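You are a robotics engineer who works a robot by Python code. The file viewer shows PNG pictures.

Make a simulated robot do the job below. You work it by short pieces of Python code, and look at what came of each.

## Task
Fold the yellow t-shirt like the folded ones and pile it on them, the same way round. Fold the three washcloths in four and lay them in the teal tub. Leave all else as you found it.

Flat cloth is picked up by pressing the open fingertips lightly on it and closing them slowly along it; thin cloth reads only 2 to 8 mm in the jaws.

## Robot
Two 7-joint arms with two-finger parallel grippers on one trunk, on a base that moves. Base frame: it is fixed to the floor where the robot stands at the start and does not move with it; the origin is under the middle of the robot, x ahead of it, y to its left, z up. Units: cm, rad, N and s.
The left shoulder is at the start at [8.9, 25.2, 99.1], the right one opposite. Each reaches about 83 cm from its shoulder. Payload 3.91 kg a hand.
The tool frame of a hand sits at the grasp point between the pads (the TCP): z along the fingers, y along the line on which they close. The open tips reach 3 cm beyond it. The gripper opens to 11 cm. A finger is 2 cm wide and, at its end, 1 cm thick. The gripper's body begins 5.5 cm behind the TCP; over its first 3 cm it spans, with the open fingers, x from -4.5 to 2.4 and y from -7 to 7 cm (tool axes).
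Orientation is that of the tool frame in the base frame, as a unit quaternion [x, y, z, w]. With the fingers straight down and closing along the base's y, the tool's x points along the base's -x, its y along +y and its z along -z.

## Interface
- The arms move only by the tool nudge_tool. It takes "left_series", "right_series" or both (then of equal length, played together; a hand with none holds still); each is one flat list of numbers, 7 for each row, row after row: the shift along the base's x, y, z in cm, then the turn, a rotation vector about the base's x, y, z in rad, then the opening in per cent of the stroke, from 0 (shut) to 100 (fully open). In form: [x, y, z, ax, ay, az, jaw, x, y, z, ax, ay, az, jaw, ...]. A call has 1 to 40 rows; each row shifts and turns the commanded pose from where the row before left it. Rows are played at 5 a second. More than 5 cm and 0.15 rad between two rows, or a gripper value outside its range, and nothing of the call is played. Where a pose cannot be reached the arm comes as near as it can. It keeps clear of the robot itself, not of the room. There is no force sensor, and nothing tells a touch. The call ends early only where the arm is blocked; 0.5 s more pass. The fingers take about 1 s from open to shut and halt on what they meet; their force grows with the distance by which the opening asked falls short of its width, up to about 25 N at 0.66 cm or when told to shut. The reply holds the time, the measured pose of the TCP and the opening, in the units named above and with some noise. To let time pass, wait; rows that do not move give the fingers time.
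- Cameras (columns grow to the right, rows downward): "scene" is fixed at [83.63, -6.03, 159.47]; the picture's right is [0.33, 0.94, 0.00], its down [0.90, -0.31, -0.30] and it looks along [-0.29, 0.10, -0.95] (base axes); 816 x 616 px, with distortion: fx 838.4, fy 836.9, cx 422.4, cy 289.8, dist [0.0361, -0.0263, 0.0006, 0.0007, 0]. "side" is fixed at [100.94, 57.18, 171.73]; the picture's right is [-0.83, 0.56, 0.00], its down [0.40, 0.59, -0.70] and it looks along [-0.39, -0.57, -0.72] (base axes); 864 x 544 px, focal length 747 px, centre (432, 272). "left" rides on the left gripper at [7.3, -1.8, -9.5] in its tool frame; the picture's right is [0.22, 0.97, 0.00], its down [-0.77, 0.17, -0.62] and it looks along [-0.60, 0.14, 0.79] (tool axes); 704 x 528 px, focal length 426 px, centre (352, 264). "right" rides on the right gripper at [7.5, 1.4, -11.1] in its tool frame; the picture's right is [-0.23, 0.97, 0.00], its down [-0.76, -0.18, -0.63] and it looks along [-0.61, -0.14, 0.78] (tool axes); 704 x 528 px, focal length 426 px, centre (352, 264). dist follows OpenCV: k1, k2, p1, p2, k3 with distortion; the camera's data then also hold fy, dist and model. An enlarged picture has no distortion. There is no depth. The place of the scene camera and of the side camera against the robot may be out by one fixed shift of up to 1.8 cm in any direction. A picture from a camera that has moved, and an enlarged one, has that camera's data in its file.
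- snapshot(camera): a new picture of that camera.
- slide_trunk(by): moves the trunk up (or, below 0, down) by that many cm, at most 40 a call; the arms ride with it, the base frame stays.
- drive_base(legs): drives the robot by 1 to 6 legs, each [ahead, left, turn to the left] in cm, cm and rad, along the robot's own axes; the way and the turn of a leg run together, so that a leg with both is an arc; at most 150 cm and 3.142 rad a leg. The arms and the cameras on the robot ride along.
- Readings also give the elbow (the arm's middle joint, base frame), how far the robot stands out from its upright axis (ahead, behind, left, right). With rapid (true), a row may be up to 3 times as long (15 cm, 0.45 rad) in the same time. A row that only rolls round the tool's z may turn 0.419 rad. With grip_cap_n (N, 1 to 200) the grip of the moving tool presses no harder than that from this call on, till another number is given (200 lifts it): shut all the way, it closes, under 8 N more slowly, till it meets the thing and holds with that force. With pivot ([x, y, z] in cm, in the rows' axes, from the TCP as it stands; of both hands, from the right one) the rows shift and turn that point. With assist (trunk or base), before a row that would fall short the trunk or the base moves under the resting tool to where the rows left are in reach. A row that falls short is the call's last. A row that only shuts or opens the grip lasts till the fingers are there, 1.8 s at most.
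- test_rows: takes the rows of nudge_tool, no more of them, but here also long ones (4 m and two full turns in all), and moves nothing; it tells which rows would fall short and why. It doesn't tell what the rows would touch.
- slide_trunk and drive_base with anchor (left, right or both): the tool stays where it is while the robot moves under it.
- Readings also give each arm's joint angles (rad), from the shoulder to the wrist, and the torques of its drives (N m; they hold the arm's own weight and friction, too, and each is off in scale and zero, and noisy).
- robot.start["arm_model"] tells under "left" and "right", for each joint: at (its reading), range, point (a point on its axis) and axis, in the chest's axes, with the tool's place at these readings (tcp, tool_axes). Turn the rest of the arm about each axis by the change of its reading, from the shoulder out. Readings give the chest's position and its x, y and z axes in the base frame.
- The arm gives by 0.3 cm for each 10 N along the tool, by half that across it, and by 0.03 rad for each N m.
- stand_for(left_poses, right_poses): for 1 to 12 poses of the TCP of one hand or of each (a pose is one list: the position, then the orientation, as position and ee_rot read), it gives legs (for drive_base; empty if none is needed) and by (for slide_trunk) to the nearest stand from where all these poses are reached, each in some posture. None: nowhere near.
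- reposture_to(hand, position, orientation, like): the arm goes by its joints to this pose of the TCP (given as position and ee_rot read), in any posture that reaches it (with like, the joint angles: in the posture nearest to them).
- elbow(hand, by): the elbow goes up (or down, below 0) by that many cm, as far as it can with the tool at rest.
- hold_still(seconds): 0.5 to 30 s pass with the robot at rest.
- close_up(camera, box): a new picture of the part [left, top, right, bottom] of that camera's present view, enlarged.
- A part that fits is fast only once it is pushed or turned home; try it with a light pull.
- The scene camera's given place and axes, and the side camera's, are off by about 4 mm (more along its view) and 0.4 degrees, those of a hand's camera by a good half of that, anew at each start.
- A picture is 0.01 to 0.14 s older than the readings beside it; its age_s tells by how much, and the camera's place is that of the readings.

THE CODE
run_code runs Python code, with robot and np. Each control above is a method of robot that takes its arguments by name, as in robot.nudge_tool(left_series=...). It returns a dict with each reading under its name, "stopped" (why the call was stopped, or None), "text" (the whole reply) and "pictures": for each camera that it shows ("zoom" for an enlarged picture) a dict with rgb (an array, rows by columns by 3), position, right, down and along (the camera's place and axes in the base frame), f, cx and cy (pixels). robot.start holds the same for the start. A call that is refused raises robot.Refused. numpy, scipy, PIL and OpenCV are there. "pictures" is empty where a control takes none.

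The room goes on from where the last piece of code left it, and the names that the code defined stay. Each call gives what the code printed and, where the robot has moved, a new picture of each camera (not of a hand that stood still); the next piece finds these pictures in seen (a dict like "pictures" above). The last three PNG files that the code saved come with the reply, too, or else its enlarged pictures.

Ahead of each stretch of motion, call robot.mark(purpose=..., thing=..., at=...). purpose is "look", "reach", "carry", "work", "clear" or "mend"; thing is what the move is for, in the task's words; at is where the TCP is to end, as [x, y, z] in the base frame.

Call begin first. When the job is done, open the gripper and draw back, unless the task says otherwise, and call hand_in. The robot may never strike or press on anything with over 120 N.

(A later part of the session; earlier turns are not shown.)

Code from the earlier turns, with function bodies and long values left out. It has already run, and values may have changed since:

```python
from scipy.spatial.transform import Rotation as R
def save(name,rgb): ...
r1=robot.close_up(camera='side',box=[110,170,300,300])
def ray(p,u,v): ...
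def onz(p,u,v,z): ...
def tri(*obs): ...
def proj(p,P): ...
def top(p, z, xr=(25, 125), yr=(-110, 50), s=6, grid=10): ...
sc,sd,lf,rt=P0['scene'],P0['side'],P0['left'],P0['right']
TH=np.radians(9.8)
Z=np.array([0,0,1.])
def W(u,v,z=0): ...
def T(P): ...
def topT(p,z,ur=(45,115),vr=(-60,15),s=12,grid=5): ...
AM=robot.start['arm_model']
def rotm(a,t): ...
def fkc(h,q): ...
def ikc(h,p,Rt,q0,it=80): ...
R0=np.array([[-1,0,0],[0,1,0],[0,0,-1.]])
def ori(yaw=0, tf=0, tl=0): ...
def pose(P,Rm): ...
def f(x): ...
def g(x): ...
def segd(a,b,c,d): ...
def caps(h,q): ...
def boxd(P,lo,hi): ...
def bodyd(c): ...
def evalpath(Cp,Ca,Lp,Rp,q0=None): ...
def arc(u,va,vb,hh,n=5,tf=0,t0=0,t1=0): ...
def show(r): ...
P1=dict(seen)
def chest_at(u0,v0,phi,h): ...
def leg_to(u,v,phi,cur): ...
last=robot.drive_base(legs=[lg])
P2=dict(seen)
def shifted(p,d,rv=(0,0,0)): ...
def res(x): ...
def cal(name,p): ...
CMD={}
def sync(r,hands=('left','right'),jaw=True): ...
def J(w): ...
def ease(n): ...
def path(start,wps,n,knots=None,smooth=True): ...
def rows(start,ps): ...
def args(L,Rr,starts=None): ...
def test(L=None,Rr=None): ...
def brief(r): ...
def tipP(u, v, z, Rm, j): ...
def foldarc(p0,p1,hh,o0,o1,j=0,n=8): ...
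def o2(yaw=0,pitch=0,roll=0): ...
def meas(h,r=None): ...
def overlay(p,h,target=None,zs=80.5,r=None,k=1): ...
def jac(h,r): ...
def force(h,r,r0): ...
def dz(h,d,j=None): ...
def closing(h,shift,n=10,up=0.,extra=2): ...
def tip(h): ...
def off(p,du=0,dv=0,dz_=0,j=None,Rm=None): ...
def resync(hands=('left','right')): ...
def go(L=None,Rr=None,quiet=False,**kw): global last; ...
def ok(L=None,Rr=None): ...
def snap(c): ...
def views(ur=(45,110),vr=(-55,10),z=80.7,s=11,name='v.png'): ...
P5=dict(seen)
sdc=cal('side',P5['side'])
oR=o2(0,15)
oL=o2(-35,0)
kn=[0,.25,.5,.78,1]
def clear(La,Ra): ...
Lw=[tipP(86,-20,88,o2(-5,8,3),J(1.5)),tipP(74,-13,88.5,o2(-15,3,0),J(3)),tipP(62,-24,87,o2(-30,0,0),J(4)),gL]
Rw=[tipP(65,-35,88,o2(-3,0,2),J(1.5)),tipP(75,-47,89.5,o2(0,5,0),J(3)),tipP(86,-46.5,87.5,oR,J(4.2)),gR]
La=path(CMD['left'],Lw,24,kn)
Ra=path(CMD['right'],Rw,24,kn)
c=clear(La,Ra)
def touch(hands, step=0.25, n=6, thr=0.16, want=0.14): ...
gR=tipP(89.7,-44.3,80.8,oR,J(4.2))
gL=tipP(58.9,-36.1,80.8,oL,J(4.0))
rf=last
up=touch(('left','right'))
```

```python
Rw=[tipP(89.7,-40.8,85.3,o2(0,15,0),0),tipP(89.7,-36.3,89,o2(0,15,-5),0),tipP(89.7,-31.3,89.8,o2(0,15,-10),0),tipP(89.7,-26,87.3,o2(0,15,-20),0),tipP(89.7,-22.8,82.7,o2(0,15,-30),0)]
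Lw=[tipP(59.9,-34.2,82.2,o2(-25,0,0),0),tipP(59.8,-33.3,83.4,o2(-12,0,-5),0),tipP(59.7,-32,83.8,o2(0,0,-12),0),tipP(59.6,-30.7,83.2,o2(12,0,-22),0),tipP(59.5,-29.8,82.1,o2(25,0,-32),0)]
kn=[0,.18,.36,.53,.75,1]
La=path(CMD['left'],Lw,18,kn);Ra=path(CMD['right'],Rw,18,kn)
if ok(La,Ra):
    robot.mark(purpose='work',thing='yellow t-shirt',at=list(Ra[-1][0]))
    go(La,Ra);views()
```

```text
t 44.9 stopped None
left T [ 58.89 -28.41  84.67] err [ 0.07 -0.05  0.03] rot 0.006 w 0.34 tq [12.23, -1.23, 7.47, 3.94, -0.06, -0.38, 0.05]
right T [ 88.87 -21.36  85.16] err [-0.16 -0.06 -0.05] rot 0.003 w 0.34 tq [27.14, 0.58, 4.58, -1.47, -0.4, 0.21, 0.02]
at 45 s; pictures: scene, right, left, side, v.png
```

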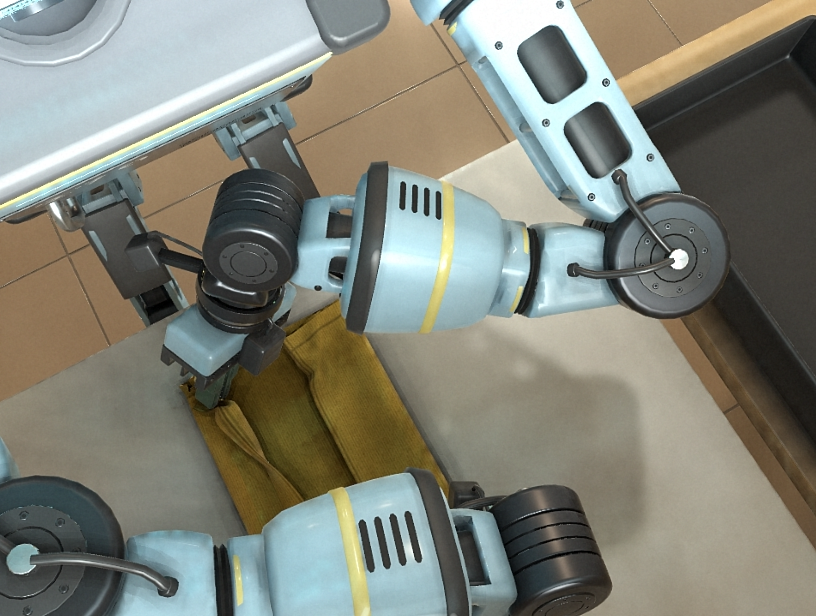

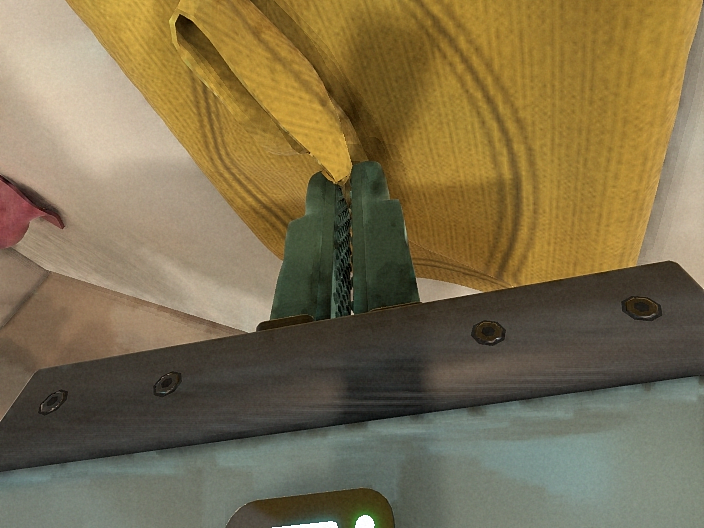

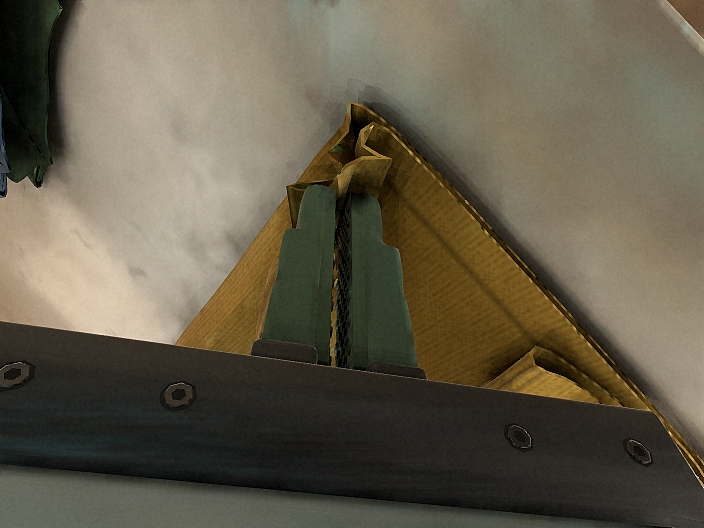

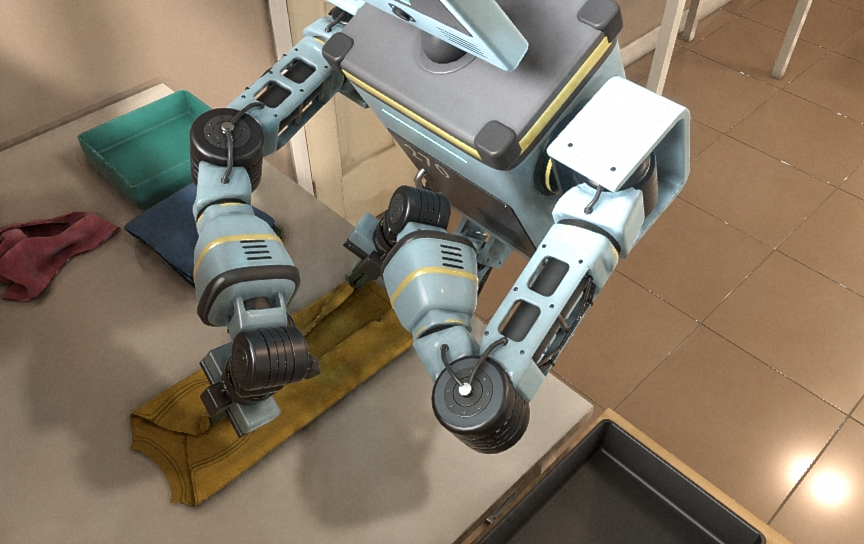

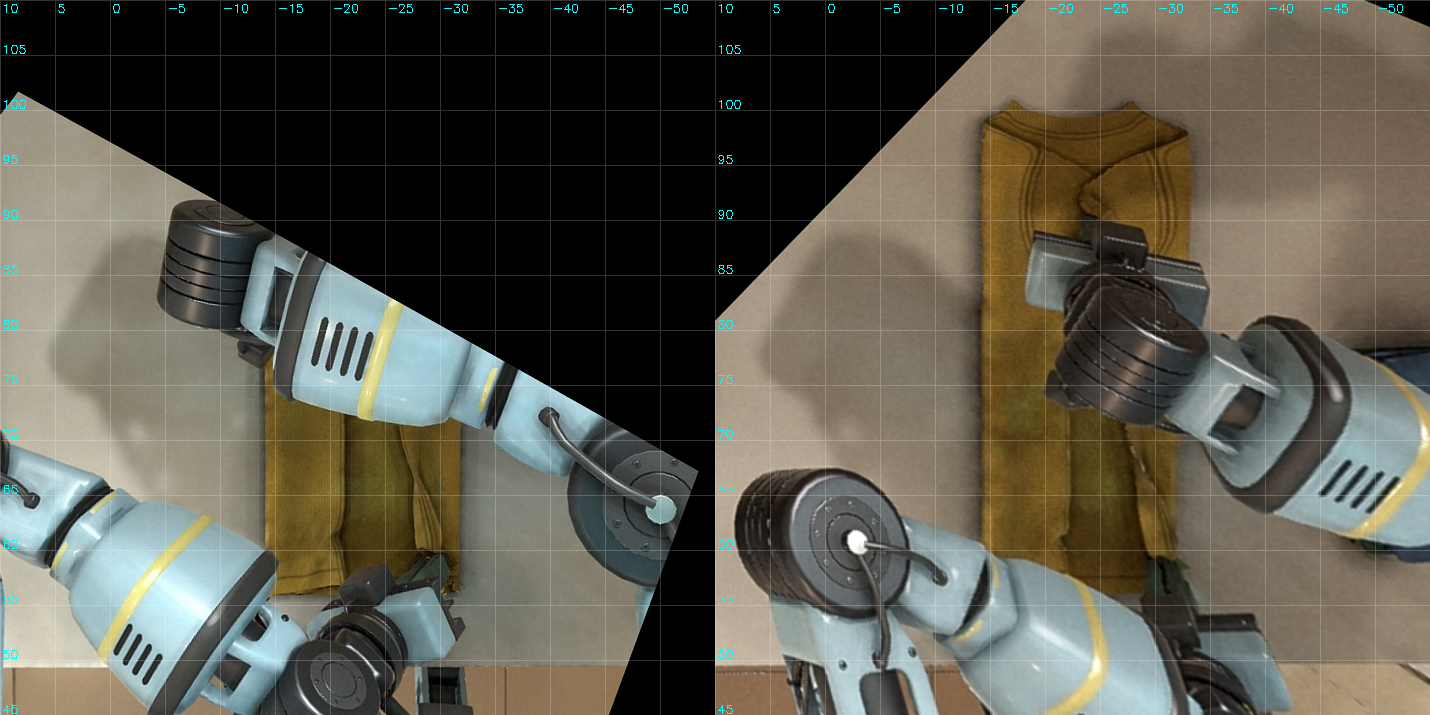

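```python
Rw=[tipP(89.7,-21.9,82.6,o2(0,15,-30),0),tipP(89.7,-20.8,83.6,o2(0,15,-27),J(3.2)),tipP(89.3,-21.5,86,o2(0,12,-12),J(3.2))]
Lw=[tipP(59.5,-29.6,82.1,o2(25,0,-32),0),tipP(59.5,-28.8,83.2,o2(22,0,-27),J(3.2)),tipP(58.8,-29.8,85.6,o2(12,0,-12),J(3.2))]
kn=[0,.15,.6,1]
La=path(CMD['left'],Lw,12,kn,smooth=False);Ra=path(CMD['right'],Rw,12,kn,smooth=False)
if ok(La,Ra):
    robot.mark(purpose='clear',thing='yellow t-shirt',at=list(Ra[-1][0]))
    go(La,Ra);views()
    r=robot.close_up(camera='side',box=[120,330,340,510]);save('c.png',r['pictures']['zoom']['rgb'])
    r=robot.close_up(camera='scene',box=[140,330,340,500]);save('d.png',r['pictures']['zoom']['rgb'])
```

```text
t 48.5 stopped None
left T [ 58.79 -29.23  88.51] err [ 0.12 -0.04 -0.02] rot 0.003 w 3.16 tq [12.42, -0.91, 8.08, 2.12, 0.11, -0.15, 0.09]
right T [ 88.6  -20.97  88.83] err [-0.09 -0.09 -0.04] rot 0.009 w 3.19 tq [27.71, 0.77, 6.15, -0.77, -0.24, 0.07, 0.03]
at 49 s; pictures: scene, right, left, side, v.png, c.png, d.png
```

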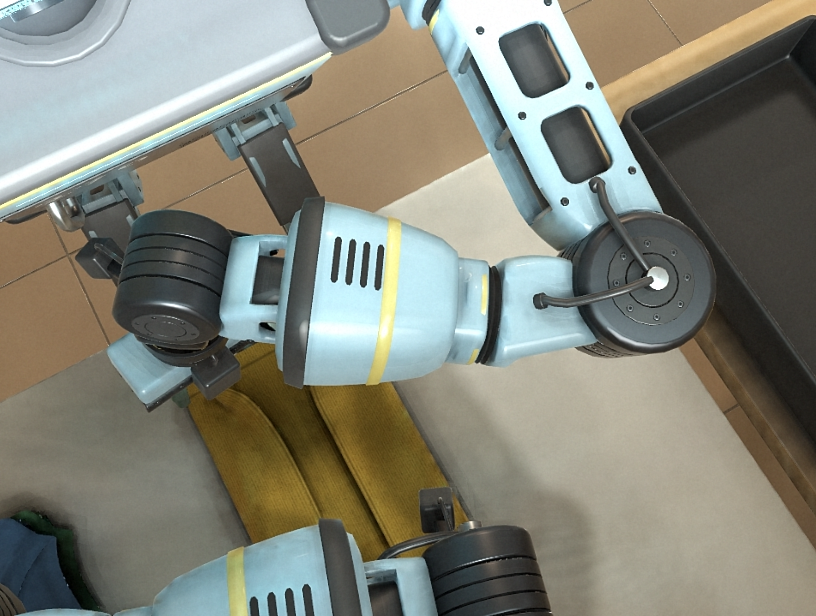

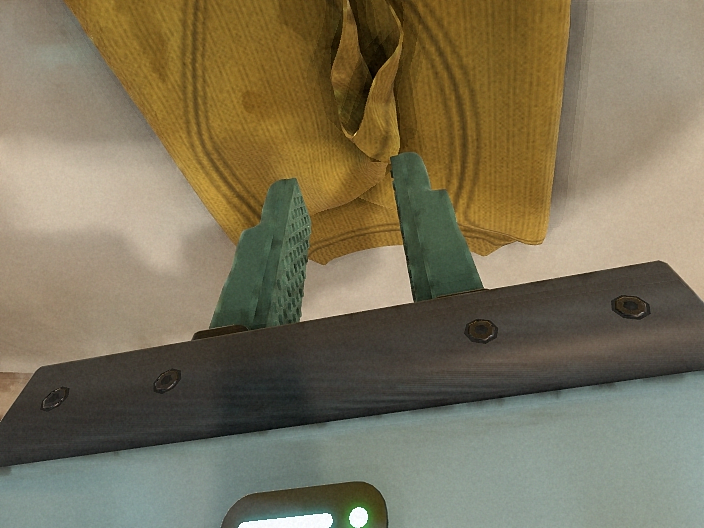

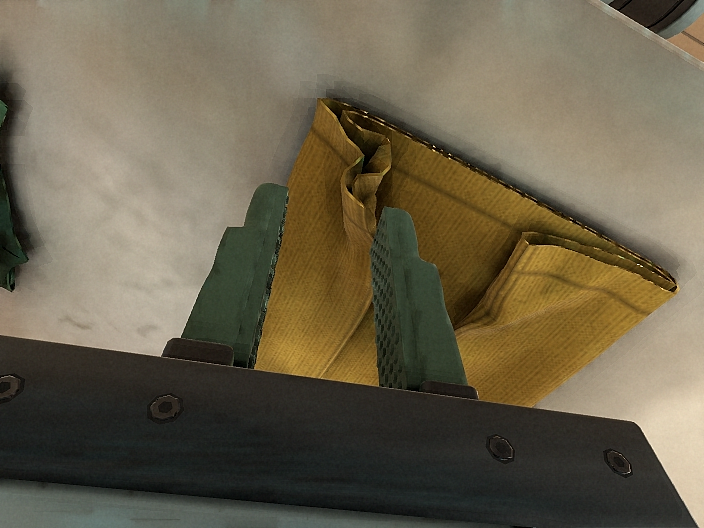

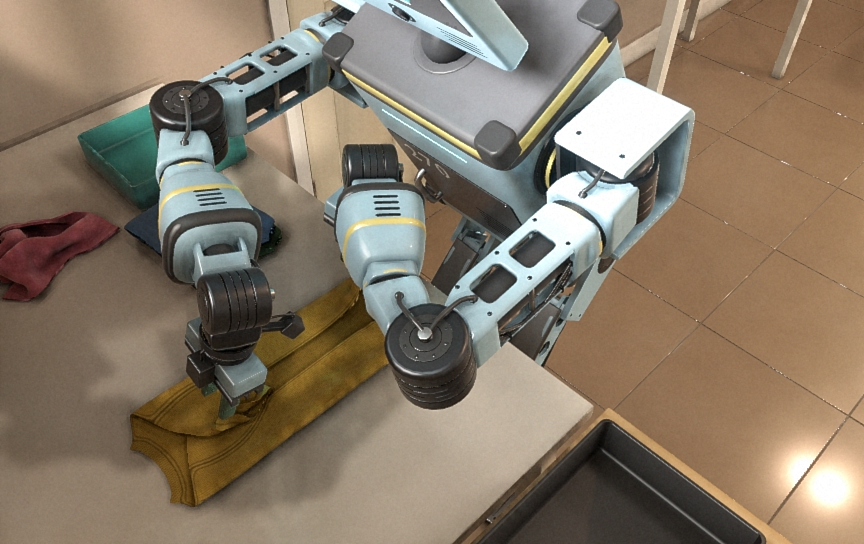

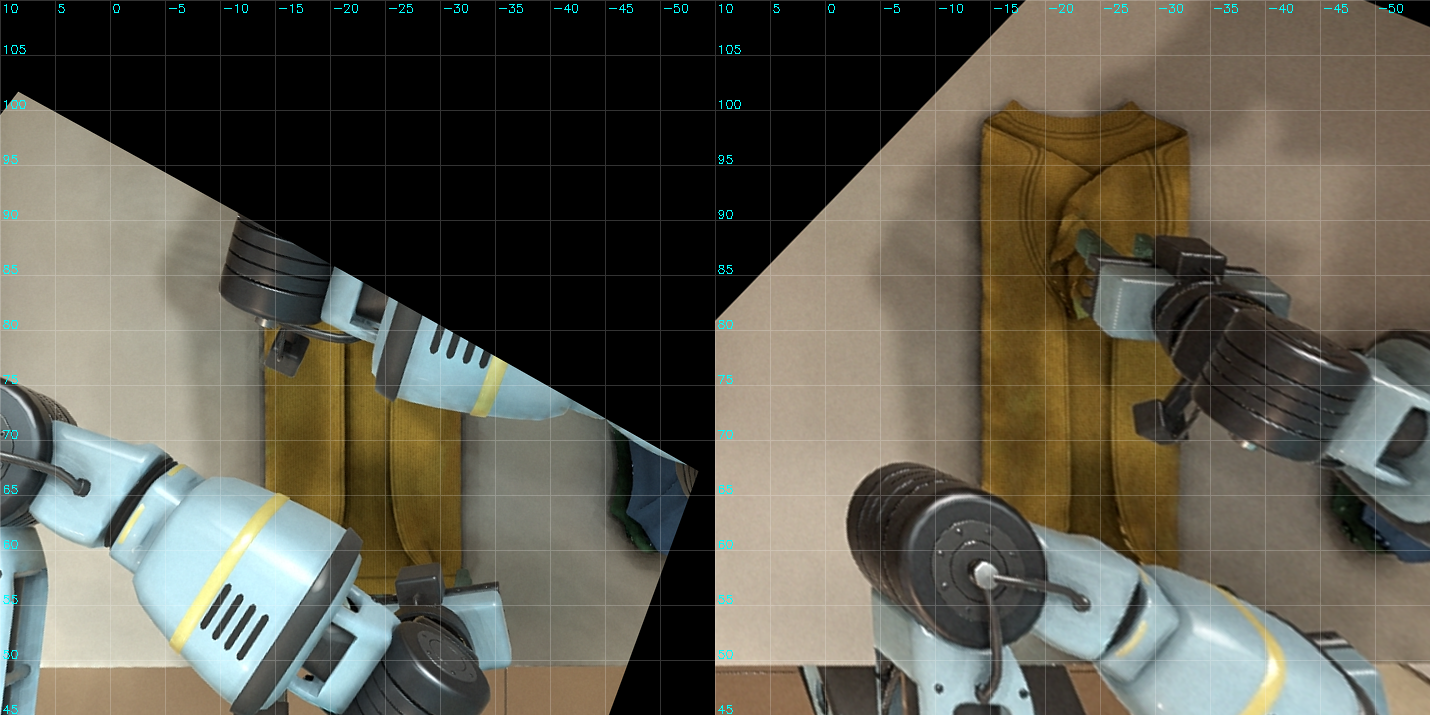

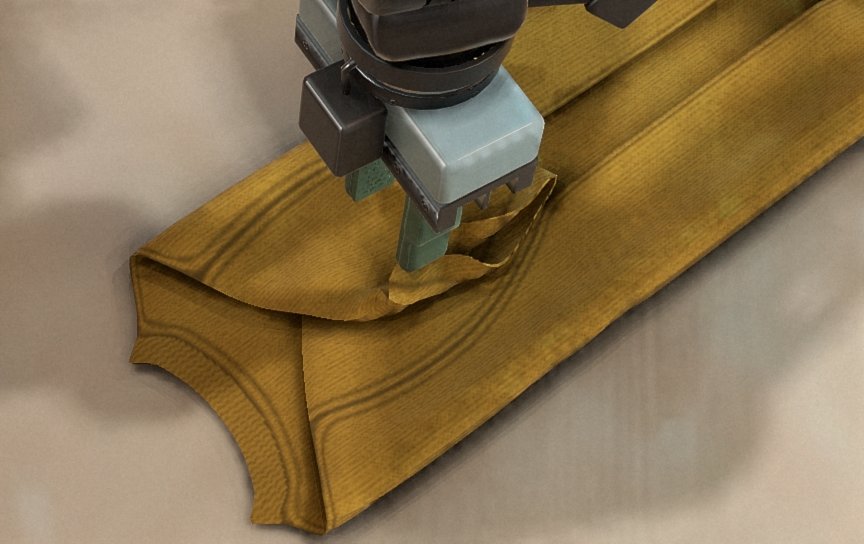

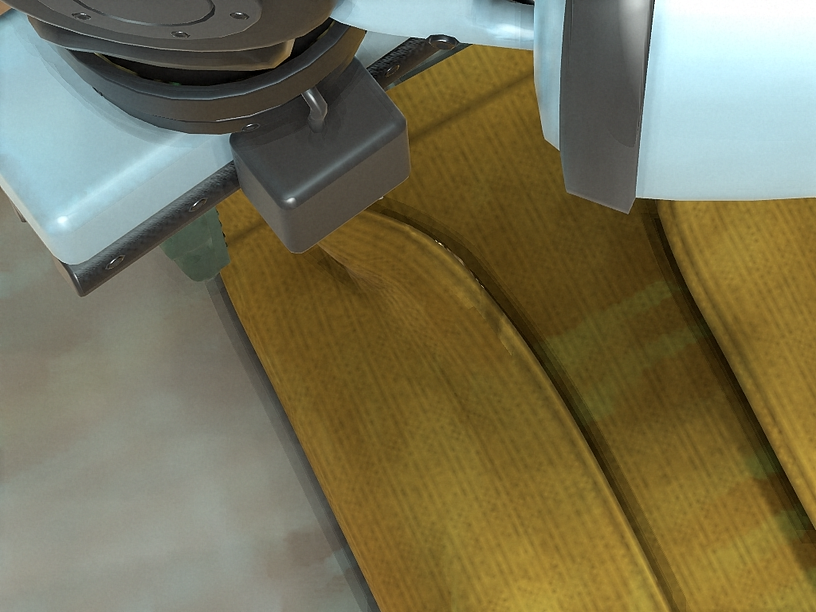

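```python
orr=o2(0,10,-5);ol=o2(5,0,-5)
Rw=[tipP(88.3,-25.5,85.2,o2(0,11,-8),J(1)),tipP(88.0,-26,82.8,orr,0),tipP(88.0,-24.6,82.2,orr,0),tipP(88.8,-15.3,82.0,orr,0),tipP(88.8,-15,85.5,orr,0)]
Lw=[tipP(58.3,-32,84.6,o2(8,0,-8),J(1)),tipP(58.1,-32.6,82.4,ol,0),tipP(58.0,-31.6,81.8,ol,0),tipP(57.4,-23.8,81.6,ol,0),tipP(57.4,-22.5,85,ol,0)]
kn=[0,.2,.36,.46,.88,1]
La=path(CMD['left'],Lw,22,kn,smooth=False);Ra=path(CMD['right'],Rw,22,kn,smooth=False)
if ok(La,Ra):
    robot.mark(purpose='work',thing='yellow t-shirt',at=list(Ra[-1][0]))
    go(La,Ra);views()
    r=robot.close_up(camera='side',box=[120,330,340,510]);save('c.png',r['pictures']['zoom']['rgb'])
```

```text
t 53.4 stopped None
left T [ 57.51 -22.29  88.  ] err [ 0.14 -0.06  0.01] rot 0.002 w 0.0 tq [12.73, -1.04, 7.38, 1.33, 0.3, -0.01, 0.08]
right T [ 88.19 -14.86  88.45] err [-0.09 -0.12  0.01] rot 0.007 w 0.0 tq [27.12, 0.21, 5.68, -0.88, -0.15, 0.01, -0.02]
at 53 s; pictures: scene, right, left, side, v.png, c.png
```

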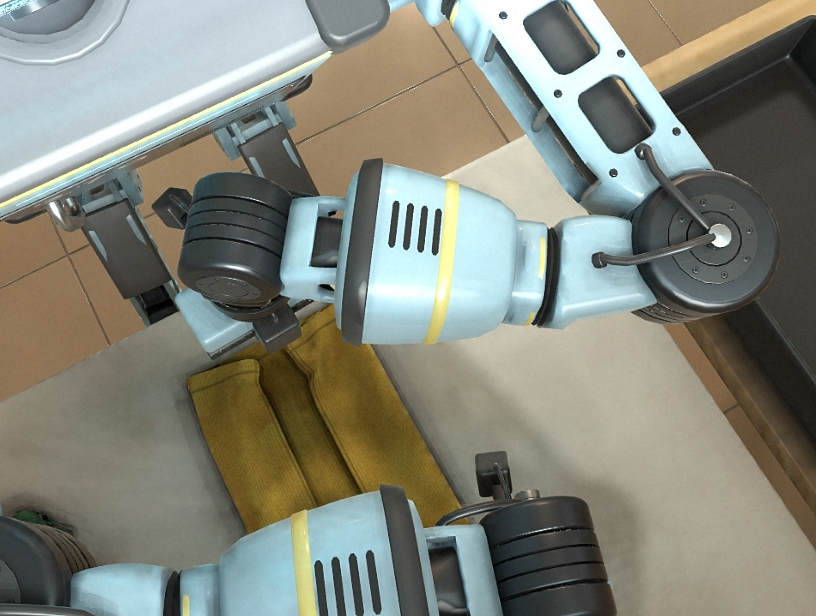

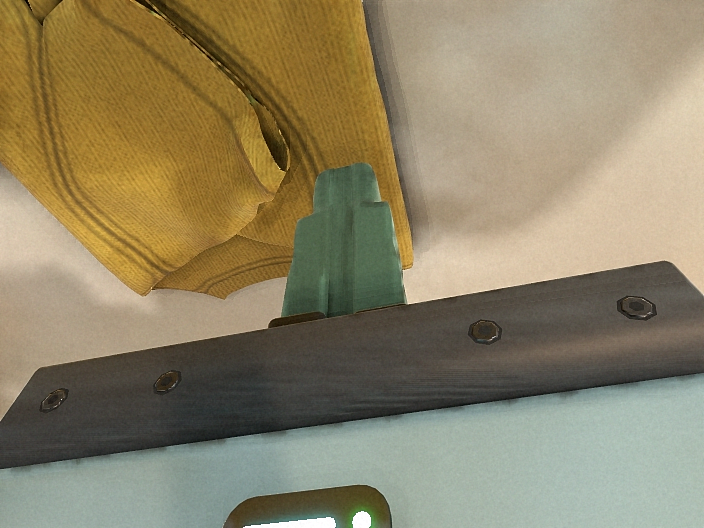

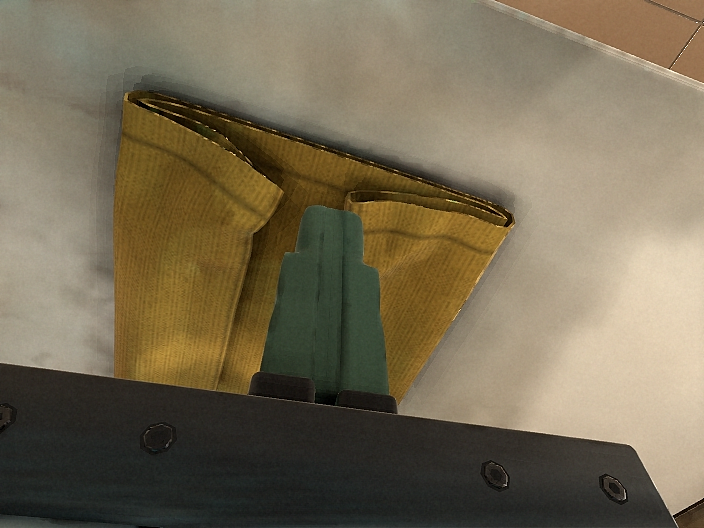

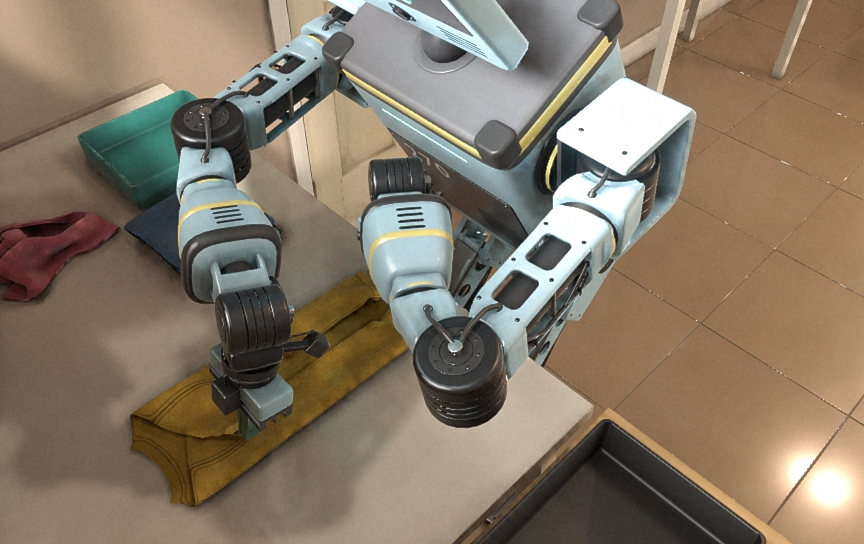

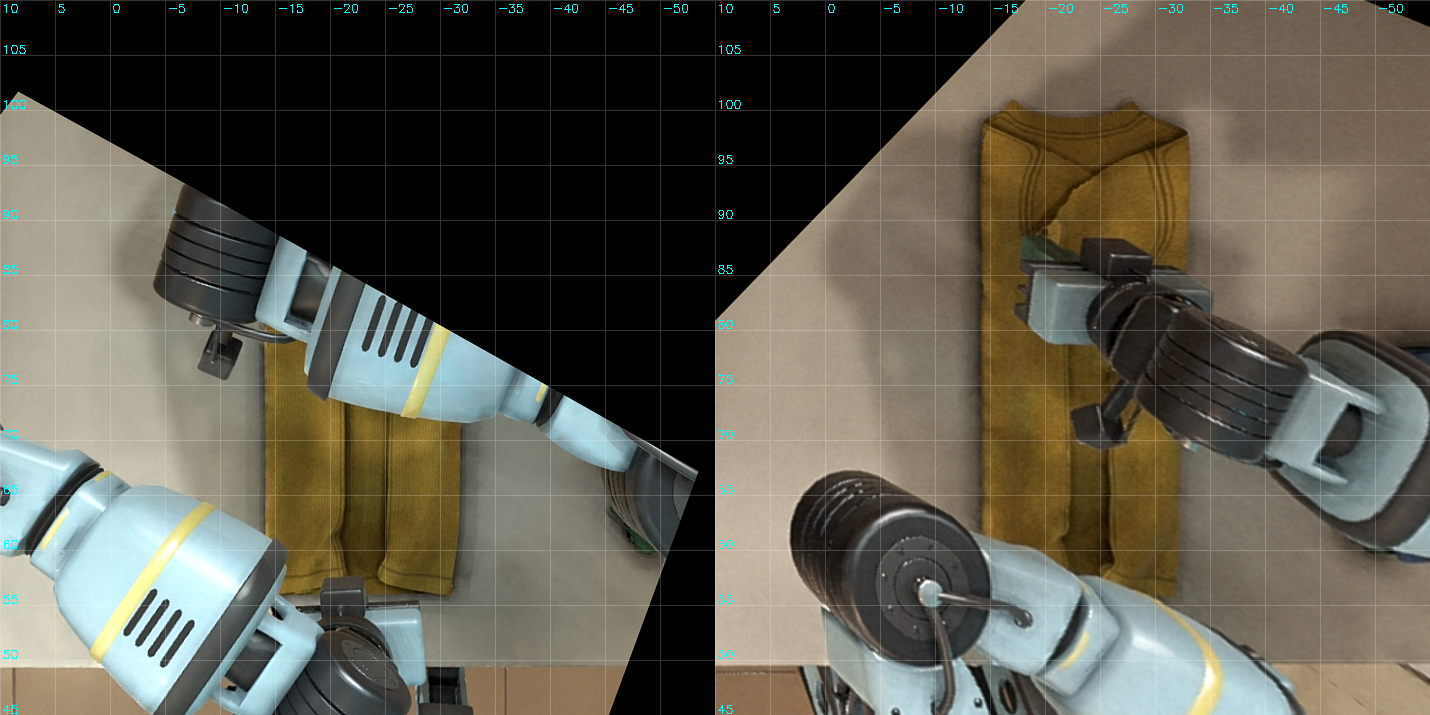

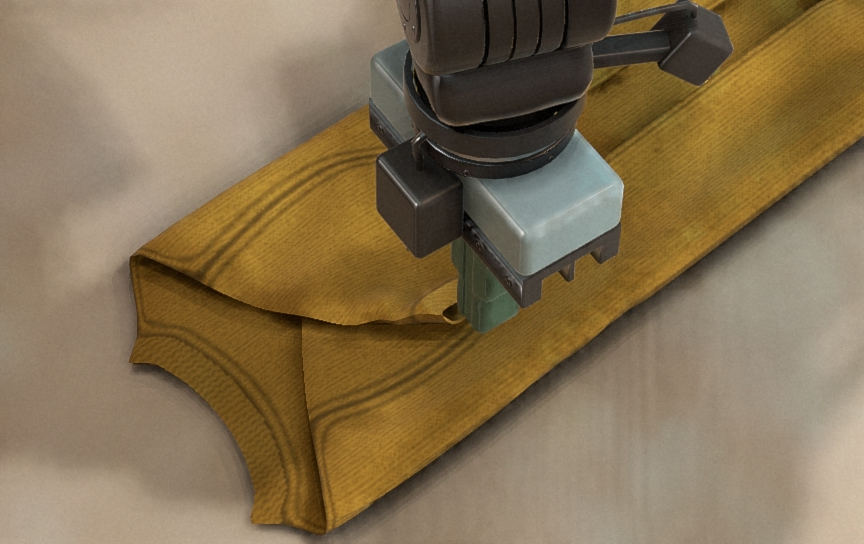

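```python
VC=-22.9
def o4(yaw,tf,tl,turn=0):
    # yaw about the vertical, lean sideways (tl), then forward (tf); all turned by 'turn' about the vertical
    return rotm(Z,TH+np.radians(turn))@rotm([0,1,0],-np.radians(tf))@rotm([1,0,0],np.radians(tl))@rotm(Z,np.radians(yaw))@R0
def pair(u,z,tf,j,half=6.3,lean=26,vc=None,zl=0.35):
    vc=VC if vc is None else vc
    return tipP(u,vc+half,z+zl,o4(90,tf,-lean),j),tipP(u,vc-half,z,o4(-90,tf,lean),j)
seq=[pair(*a) for a in[(60,88,0,40),(58.9,80.3,0,40),(61,80.3,0,0),(66,90,5,0),(77,95,0,0),(89,91,-8,0),(94.5,83.3,-10,0),(91,83,10,0),(101,83,20,0),(76,81,40,40),(80,92,20,0),(82,106,10,0)]]
q0={h:np.array(last[h+'_joint angles']) for h in('left','right')}
for h in(12,16,19,22,26):
    Cp,Ca=chest_at(32.15,-23.6,0,h)
    print(h,evalpath(Cp,Ca,[s_[0][:2] for s_ in seq],[s_[1][:2] for s_ in seq],q0))
print(last['text'])
zz=r1['pictures']['zoom']
print('tub near-left rim',T(tri((cal('side',sd),246,135),(P1['right'],93,320))[0]))
print('tub far-left rim',tri((cal('side',sd),138,187),(P2['right'],46,170)), T(tri((cal('side',sd),138,187),(P2['right'],46,170))[0]))
```

```text
12 (35.2, -2.5, 6.2, 0.92, 1.98)
16 (33.9, -2.1, 8.8, 0.81, 1.98)
19 (32.7, -1.6, 10.0, 0.68, 1.93)
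22 (31.3, -1.1, 9.3, 0.5, 1.89)
26 (29.0, -1.0, 11.2, 0.23, 1.81)
t: 53.4
left_position: [60.47, -12.18, 88.0]
left_ee_rot: [-0.128, 0.991, -0.043, 0.006]
left_gripper_width: 0.0
left_joint angles: [1.902, 0.22, -1.587, 2.393, -1.787, 1.595, -0.888]
left_joint torques: [12.73, -1.04, 7.38, 1.33, 0.3, -0.01, 0.08]
left_elbow: [70.09, 18.5, 104.6]
right_position: [89.43, 0.37, 88.45]
right_ee_rot: [-0.08, 0.992, -0.039, 0.091]
right_gripper_width: 0.0
right_joint angles: [2.066, -0.136, -1.665, 1.103, -1.738, 1.515, -1.883]
right_joint torques: [27.12, 0.21, 5.68, -0.88, -0.15, 0.01, -0.02]
right_elbow: [77.9, -28.1, 109.81]
left joints allow a turn about the tool's z of: [2.094, -4.014]
right joints allow a turn about the tool's z of: [5.236, -1.047]
trunk travel left (down, up): [-37.0, 14.4]
robot x, y, heading: [35.72, -17.78, 0.167]
stands out: [59.0, 30.0, 37.0, 31.0]
chest position: [41.11, -16.33, 111.56]
chest axes: [[0.8596, 0.1448, -0.49], [-0.166, 0.9861, 0.0], [0.4832, 0.0813, 0.8717]]
tub near-left rim [ 50.92 -70.22  83.9 ]
tub far-left rim (array([ 85.34, -56.96,  86.62]), [0.27, 0.27]) [ 74.4  -70.65  86.62]
at 53 s; pictures: none, as the robot has not moved
```

```python
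def detail(Cp,Ca,seq,q0):
    q=dict(q0);prev=None
    for s_ in seq:
        o=[]
        for h,p in zip(('left','right'),s_):
            q[h],ep,er=ikc(h,Ca.T@(p[0]-Cp),Ca.T@p[1],q[h],200);o.append((round(ep,1),round(er,2),q[h].round(2)))
        c={h:caps(h,q[h]) for h in q}
        da=min(segd(a,b,e,f_)-r1_-r2_ for a,b,r1_ in c['left'] for e,f_,r2_ in c['right'])
        print(T(s_[0][0]),*o,round(da,1))
Cp,Ca=chest_at(32.15,-23.6,0,19)
detail(Cp,Ca,seq,q0)
```

```text
[ 60.   -15.28  91.05] (2.9, 0.06, array([ 0.78,  0.39, -0.65,  2.39, -2.16,  1.92, -0.35])) (23.0, 0.49, array([ 1.95,  0.09, -2.08,  1.1 , -0.75,  1.17, -0.97])) 11.4
[ 58.9  -15.28  83.35] (0.0, 0.0, array([ 0.54,  0.52, -0.72,  2.43, -2.39,  1.68, -0.47])) (21.5, 0.45, array([ 1.75,  0.12, -2.17,  1.1 , -0.77,  0.92, -1.11])) 14.3
[ 61.   -15.28  83.35] (0.0, 0.0, array([ 0.58,  0.5 , -0.7 ,  2.37, -2.36,  1.69, -0.49])) (20.3, 0.42, array([ 1.78,  0.13, -2.17,  1.1 , -0.75,  0.93, -1.12])) 13.8
[ 65.76 -15.28  93.04] (0.0, 0.0, array([ 0.85,  0.39, -0.6 ,  2.42, -2.19,  1.92, -0.38])) (20.7, 0.44, array([ 2.05,  0.13, -2.08,  1.1 , -0.75,  1.15, -1.01])) 14.3
[ 77.   -15.28  98.05] (0.0, 0.0, array([ 1.2 ,  0.36, -0.59,  1.99, -1.96,  1.91, -0.45])) (0.0, 0.0, array([ 2.52,  0.51, -2.28,  1.98, -1.03,  0.6 , -0.52])) 6.4
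[ 89.38 -15.28  94.02] (0.0, 0.0, array([ 1.4 ,  0.22, -0.64,  1.3 , -1.97,  1.82, -0.8 ])) (0.0, 0.0, array([ 2.19,  0.36, -2.09,  1.28, -0.78,  0.99, -0.95])) 6.4
[ 94.97 -15.28  86.31] (0.0, 0.0, array([ 1.52,  0.08, -0.69,  0.72, -2.03,  1.62, -1.13])) (0.0, 0.0, array([ 1.92,  0.13, -2.04,  0.68, -0.72,  1.17, -1.22])) 6.4
[ 90.53 -15.28  86.01] (0.0, 0.0, array([ 1.22,  0.3 , -0.71,  1.43, -2.18,  1.47, -0.94])) (0.0, 0.0, array([ 2.15,  0.34, -2.27,  1.42, -1.03,  0.5 , -0.88])) 6.4
[100.08 -15.28  85.88] (0.0, 0.0, array([ 1.38,  0.18, -0.7 ,  1.02, -2.22,  1.23, -1.2 ])) (0.0, 0.0, array([ 1.99,  0.24, -2.12,  1.  , -1.  ,  0.56, -1.15])) 6.4
[ 74.27 -15.28  83.42] (22.3, 0.31, array([ 0.99,  0.1 , -0.51,  1.02, -2.2 ,  0.94, -1.72])) (22.4, 0.29, array([ 1.66,  0.22, -2.12,  1.  , -0.75,  0.18, -1.72])) 4.3
[ 79.08 -15.28  94.88] (16.2, 0.34, array([ 1.46,  0.03, -0.53,  1.02, -2.25,  1.73, -1.16])) (16.2, 0.33, array([ 2.13,  0.16, -2.11,  1.  , -0.78,  0.97, -1.17])) -1.6
[ 81.53 -15.28 109.01] (0.0, 0.0, array([ 1.49,  0.34, -0.59,  1.9 , -1.9 ,  1.93, -0.45])) (0.0, 0.0, array([ 2.73,  0.5 , -2.24,  1.89, -0.9 ,  0.7 , -0.63])) 6.4
at 53 s; pictures: none, as the robot has not moved
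```

```python
def ikc(h,p,Rt,q0,it=120):
    q=np.array(q0,float);lo,hi=np.array(AM[h]['range']).T;lo=lo+.02;hi=hi-.02
    for _ in range(it):
        x,Rx,pts,axs=fkc(h,q)
        e=np.r_[(p-x)/30,R.from_matrix(Rt@Rx.T).as_rotvec()]
        if np.linalg.norm(e)<3e-4:break
        es=e*min(1,.12/np.linalg.norm(e))
        Jm=np.vstack([np.cross(axs,x-pts).T/30,axs.T]);free=np.ones(7)
        for k in range(3):
            Jf=Jm*free
            dq=Jf.T@np.linalg.solve(Jf@Jf.T+1e-3*np.eye(6),es)
            bad=((q<=lo+1e-6)&(dq<0)|(q>=hi-1e-6)&(dq>0))&(free>0)
            if not bad.any():break
            free[bad]=0
        q=np.clip(q+dq*min(1,.3/max(abs(dq).max(),1e-9)),lo,hi)
    return q,np.linalg.norm(e[:3])*30,np.linalg.norm(e[3:])
for h in(12,16,19,22,26):
    Cp,Ca=chest_at(32.15,-23.6,0,h)
    print(h,evalpath(Cp,Ca,[s_[0][:2] for s_ in seq[1:]],[s_[1][:2] for s_ in seq[1:]],q0))
Cp,Ca=chest_at(32.15,-23.6,0,19)
detail(Cp,Ca,seq,q0)
```

```text
12 (2.7, 5.0, 6.2, 0.92, 1.91)
16 (0.3, 6.4, 8.5, 0.81, 1.92)
19 (0.8, 6.4, 10.0, 0.68, 1.99)
22 (3.1, 6.4, 9.2, 0.5, 1.99)
26 (28.7, -1.8, 12.7, 0.05, 1.69)
[ 60.   -15.28  91.05] (0.8, 0.01, array([ 1.26,  0.76, -1.19,  2.49, -2.02,  1.42, -0.02])) (0.3, 0.01, array([ 1.58,  0.76, -1.54,  2.49, -2.04,  1.21,  0.15])) 6.0
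[ 58.9  -15.28  83.35] (0.0, 0.0, array([ 1.09,  0.8 , -1.31,  2.43, -2.27,  1.28, -0.09])) (0.0, 0.0, array([ 1.41,  0.76, -1.66,  2.41, -2.29,  1.11,  0.11])) 6.4
[ 61.   -15.28  83.35] (0.0, 0.0, array([ 1.12,  0.79, -1.29,  2.37, -2.21,  1.27, -0.13])) (0.0, 0.0, array([ 1.44,  0.76, -1.65,  2.35, -2.22,  1.08,  0.05])) 6.4
[ 65.76 -15.28  93.04] (0.0, 0.0, array([ 1.34,  0.75, -1.14,  2.42, -1.99,  1.42, -0.1 ])) (0.0, 0.0, array([ 1.66,  0.76, -1.5 ,  2.4 , -1.97,  1.19,  0.04])) 6.4
[ 77.   -15.28  98.05] (0.0, 0.0, array([ 1.53,  0.64, -1.05,  1.99, -1.69,  1.49, -0.34])) (0.0, 0.0, array([ 1.81,  0.68, -1.4 ,  1.98, -1.57,  1.24, -0.3 ])) 6.4
[ 89.38 -15.28  94.02] (0.0, 0.0, array([ 1.62,  0.4 , -1.08,  1.3 , -1.6 ,  1.54, -0.74])) (0.0, 0.0, array([ 1.79,  0.42, -1.39,  1.28, -1.39,  1.35, -0.74])) 6.4
[ 94.97 -15.28  86.31] (0.0, 0.0, array([ 1.63,  0.17, -1.11,  0.72, -1.62,  1.47, -1.1 ])) (0.0, 0.0, array([ 1.72,  0.16, -1.4 ,  0.68, -1.36,  1.36, -1.1 ])) 6.4
[ 90.53 -15.28  86.01] (0.0, 0.0, array([ 1.47,  0.47, -1.16,  1.43, -1.87,  1.19, -0.8 ])) (0.0, 0.0, array([ 1.68,  0.48, -1.5 ,  1.42, -1.69,  0.98, -0.73])) 6.4
[100.08 -15.28  85.88] (0.0, 0.0, array([ 1.55,  0.3 , -1.14,  1.02, -1.89,  1.03, -1.09])) (0.0, 0.0, array([ 1.69,  0.31, -1.45,  1.  , -1.66,  0.88, -1.04])) 6.4
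[ 74.27 -15.28  83.42] (0.1, 0.01, array([ 0.58,  0.5 , -0.7 ,  2.23, -2.84,  1.17, -0.82])) (0.4, 0.02, array([ 0.65,  0.52, -0.79,  2.2 , -2.84,  1.15, -0.74])) 7.0
[ 79.08 -15.28  94.88] (0.0, 0.0, array([ 1.01,  0.35, -0.56,  2.12, -2.34,  1.74, -0.7 ])) (0.0, 0.0, array([ 1.06,  0.37, -0.64,  2.1 , -2.33,  1.69, -0.64])) 6.4
[ 81.53 -15.28 109.01] (0.0, 0.0, array([ 1.47,  0.29, -0.54,  1.9 , -1.94,  1.99, -0.47])) (0.0, 0.0, array([ 1.46,  0.26, -0.55,  1.89, -1.97,  1.99, -0.46])) 6.4
at 53 s; pictures: none, as the robot has not moved
```

```python
gL,gR=pair(58.9,82.6,0,J(4.2))
robot.mark(purpose='reach',thing='yellow t-shirt',at=list(gL[0]))
last=robot.slide_trunk(by=5);resync()
print(last['chest position'],tip('left'),tip('right'))
Lw=[tipP(58.8,-18,88,o4(35,0,-14),J(2)),tipP(58.9,-16.2,85.5,o4(75,0,-24),J(4)),gL]
Rw=[tipP(79,-28,90,o4(-35,5,10),J(2)),tipP(64,-31.5,87,o4(-78,0,23),J(4)),gR]
kn=[0,.36,.75,1]
La=path(CMD['left'],Lw,20,kn);Ra=path(CMD['right'],Rw,20,kn)
print(clear(La,Ra))
fold=[pair(*a) for a in[(61,80.3,0,0),(66,90,5,0),(77,95,0,0),(89,91,-8,0),(94.5,83.3,-10,0)]]
ok(La+[f_[0] for f_ in fold],Ra+[f_[1] for f_ in fold])
if ok(La,Ra):
    go(La,Ra)
    save('a.png',overlay(snap('left'),'left'));save('b.png',overlay(snap('right'),'right'))
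```

```text
[39.92, -16.51, 116.66] [ 57.6  -22.54  89.97] [ 88.72 -15.04  90.34]
(1.5, 6.3, 3.2, 1.1, 1.99)
TEST left hand would fall short: row 10, 11, 12, 13, 14, 15, 16, 17 (row 10: joint 4 at its end (1 is at the shoulder); short by 0.4 cm and 0.07 rad; another posture of the arm reaches the last pose; with assist the robot looks for a place from which the rows are in reach)
TEST left hand would fall short: row 10, 12 (row 10: joint 4 at its end (1 is at the shoulder); short by 0.4 cm and 0.07 rad; another posture of the arm reaches the last pose; with assist the robot looks for a place from which the rows are in reach)
at 55 s; pictures: scene, right, left, side
```

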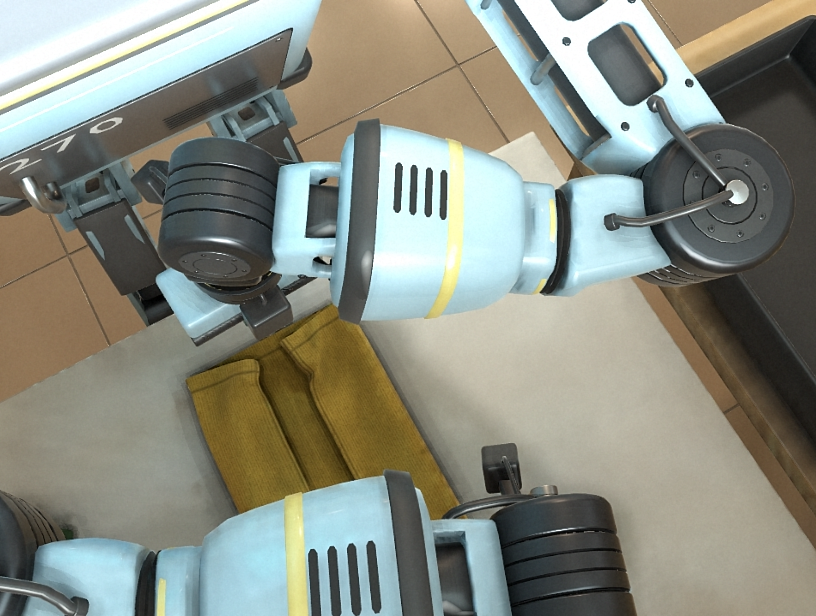

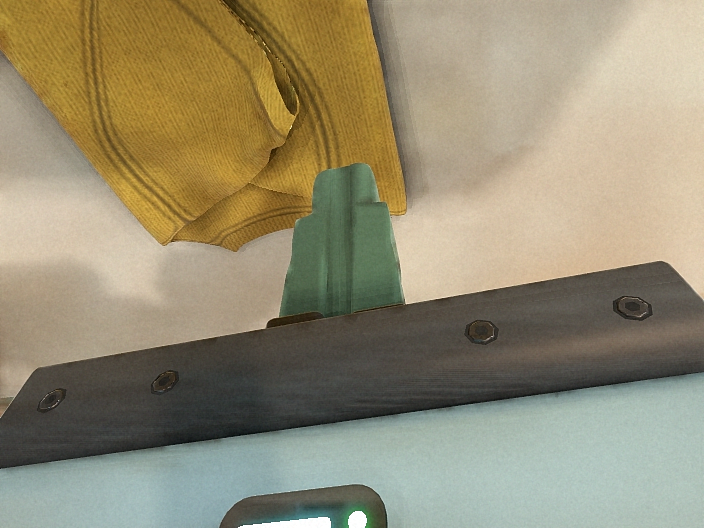

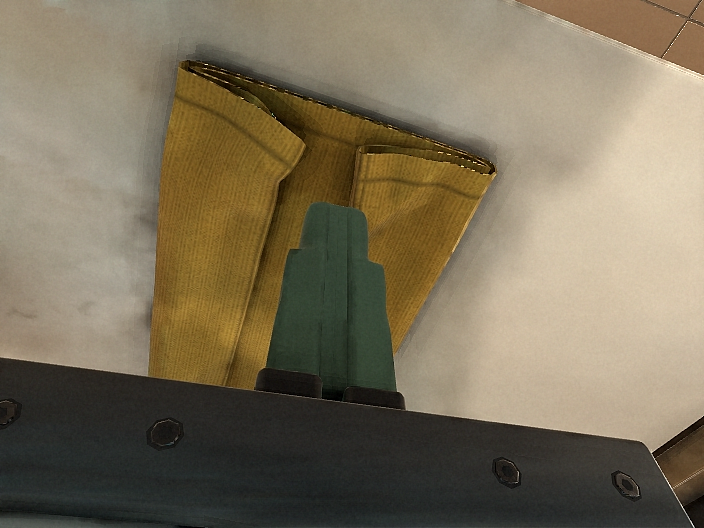

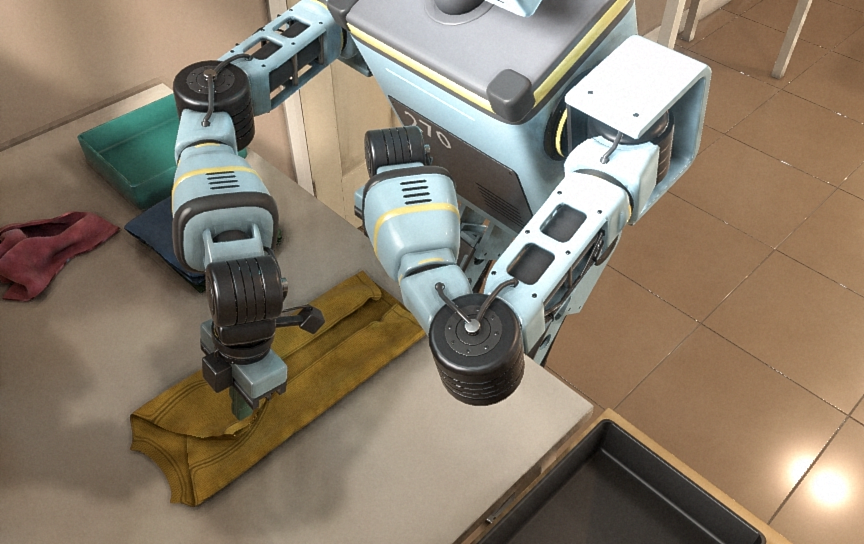

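```python
LEAN=21
def pr(u,z,tf,j,half=6.3): return pair(u,z,tf,j,half,LEAN)
gL,gR=pr(58.9,82.4,0,J(4.2))
Lw=[tipP(60,-18.5,87.5,o4(35,0,-10),J(2)),tipP(59.8,-16.6,84.5,o4(75,0,-18),J(4)),gL]
Rw=[tipP(79,-28,89,o4(-35,5,10),J(2)),tipP(64.5,-31,86,o4(-78,0,20),J(4)),gR]
La=path(CMD['left'],Lw,20,kn);Ra=path(CMD['right'],Rw,20,kn)
print(clear(La,Ra))
fold=[pr(*a) for a in[(61,80.3,0,0),(66,90,0,0),(77,95,0,0),(89,91,-8,0),(94.5,83.3,-10,0)]]
a=ok(La+[f_[0] for f_ in fold],Ra+[f_[1] for f_ in fold])
if a:
    go(La,Ra)
    save('a.png',overlay(snap('left'),'left'));save('b.png',overlay(snap('right'),'right'))
```

```text
(0.0, 3.6, 3.3, 1.1, 1.65)
t 59.0 stopped None
left T [ 58.87 -15.51  85.6 ] err [-0.03  0.02  0.05] rot 0.007 w 4.15 tq [10.02, 1.34, 5.93, 4.55, 0.22, -0.33, 0.03]
right T [ 58.85 -30.29  85.36] err [-0.05 -0.01  0.16] rot 0.005 w 4.09 tq [15.37, 1.35, 4.48, 3.19, -0.06, -0.31, -0.04]
at 59 s; pictures: scene, right, left, side, a.png, b.png
```

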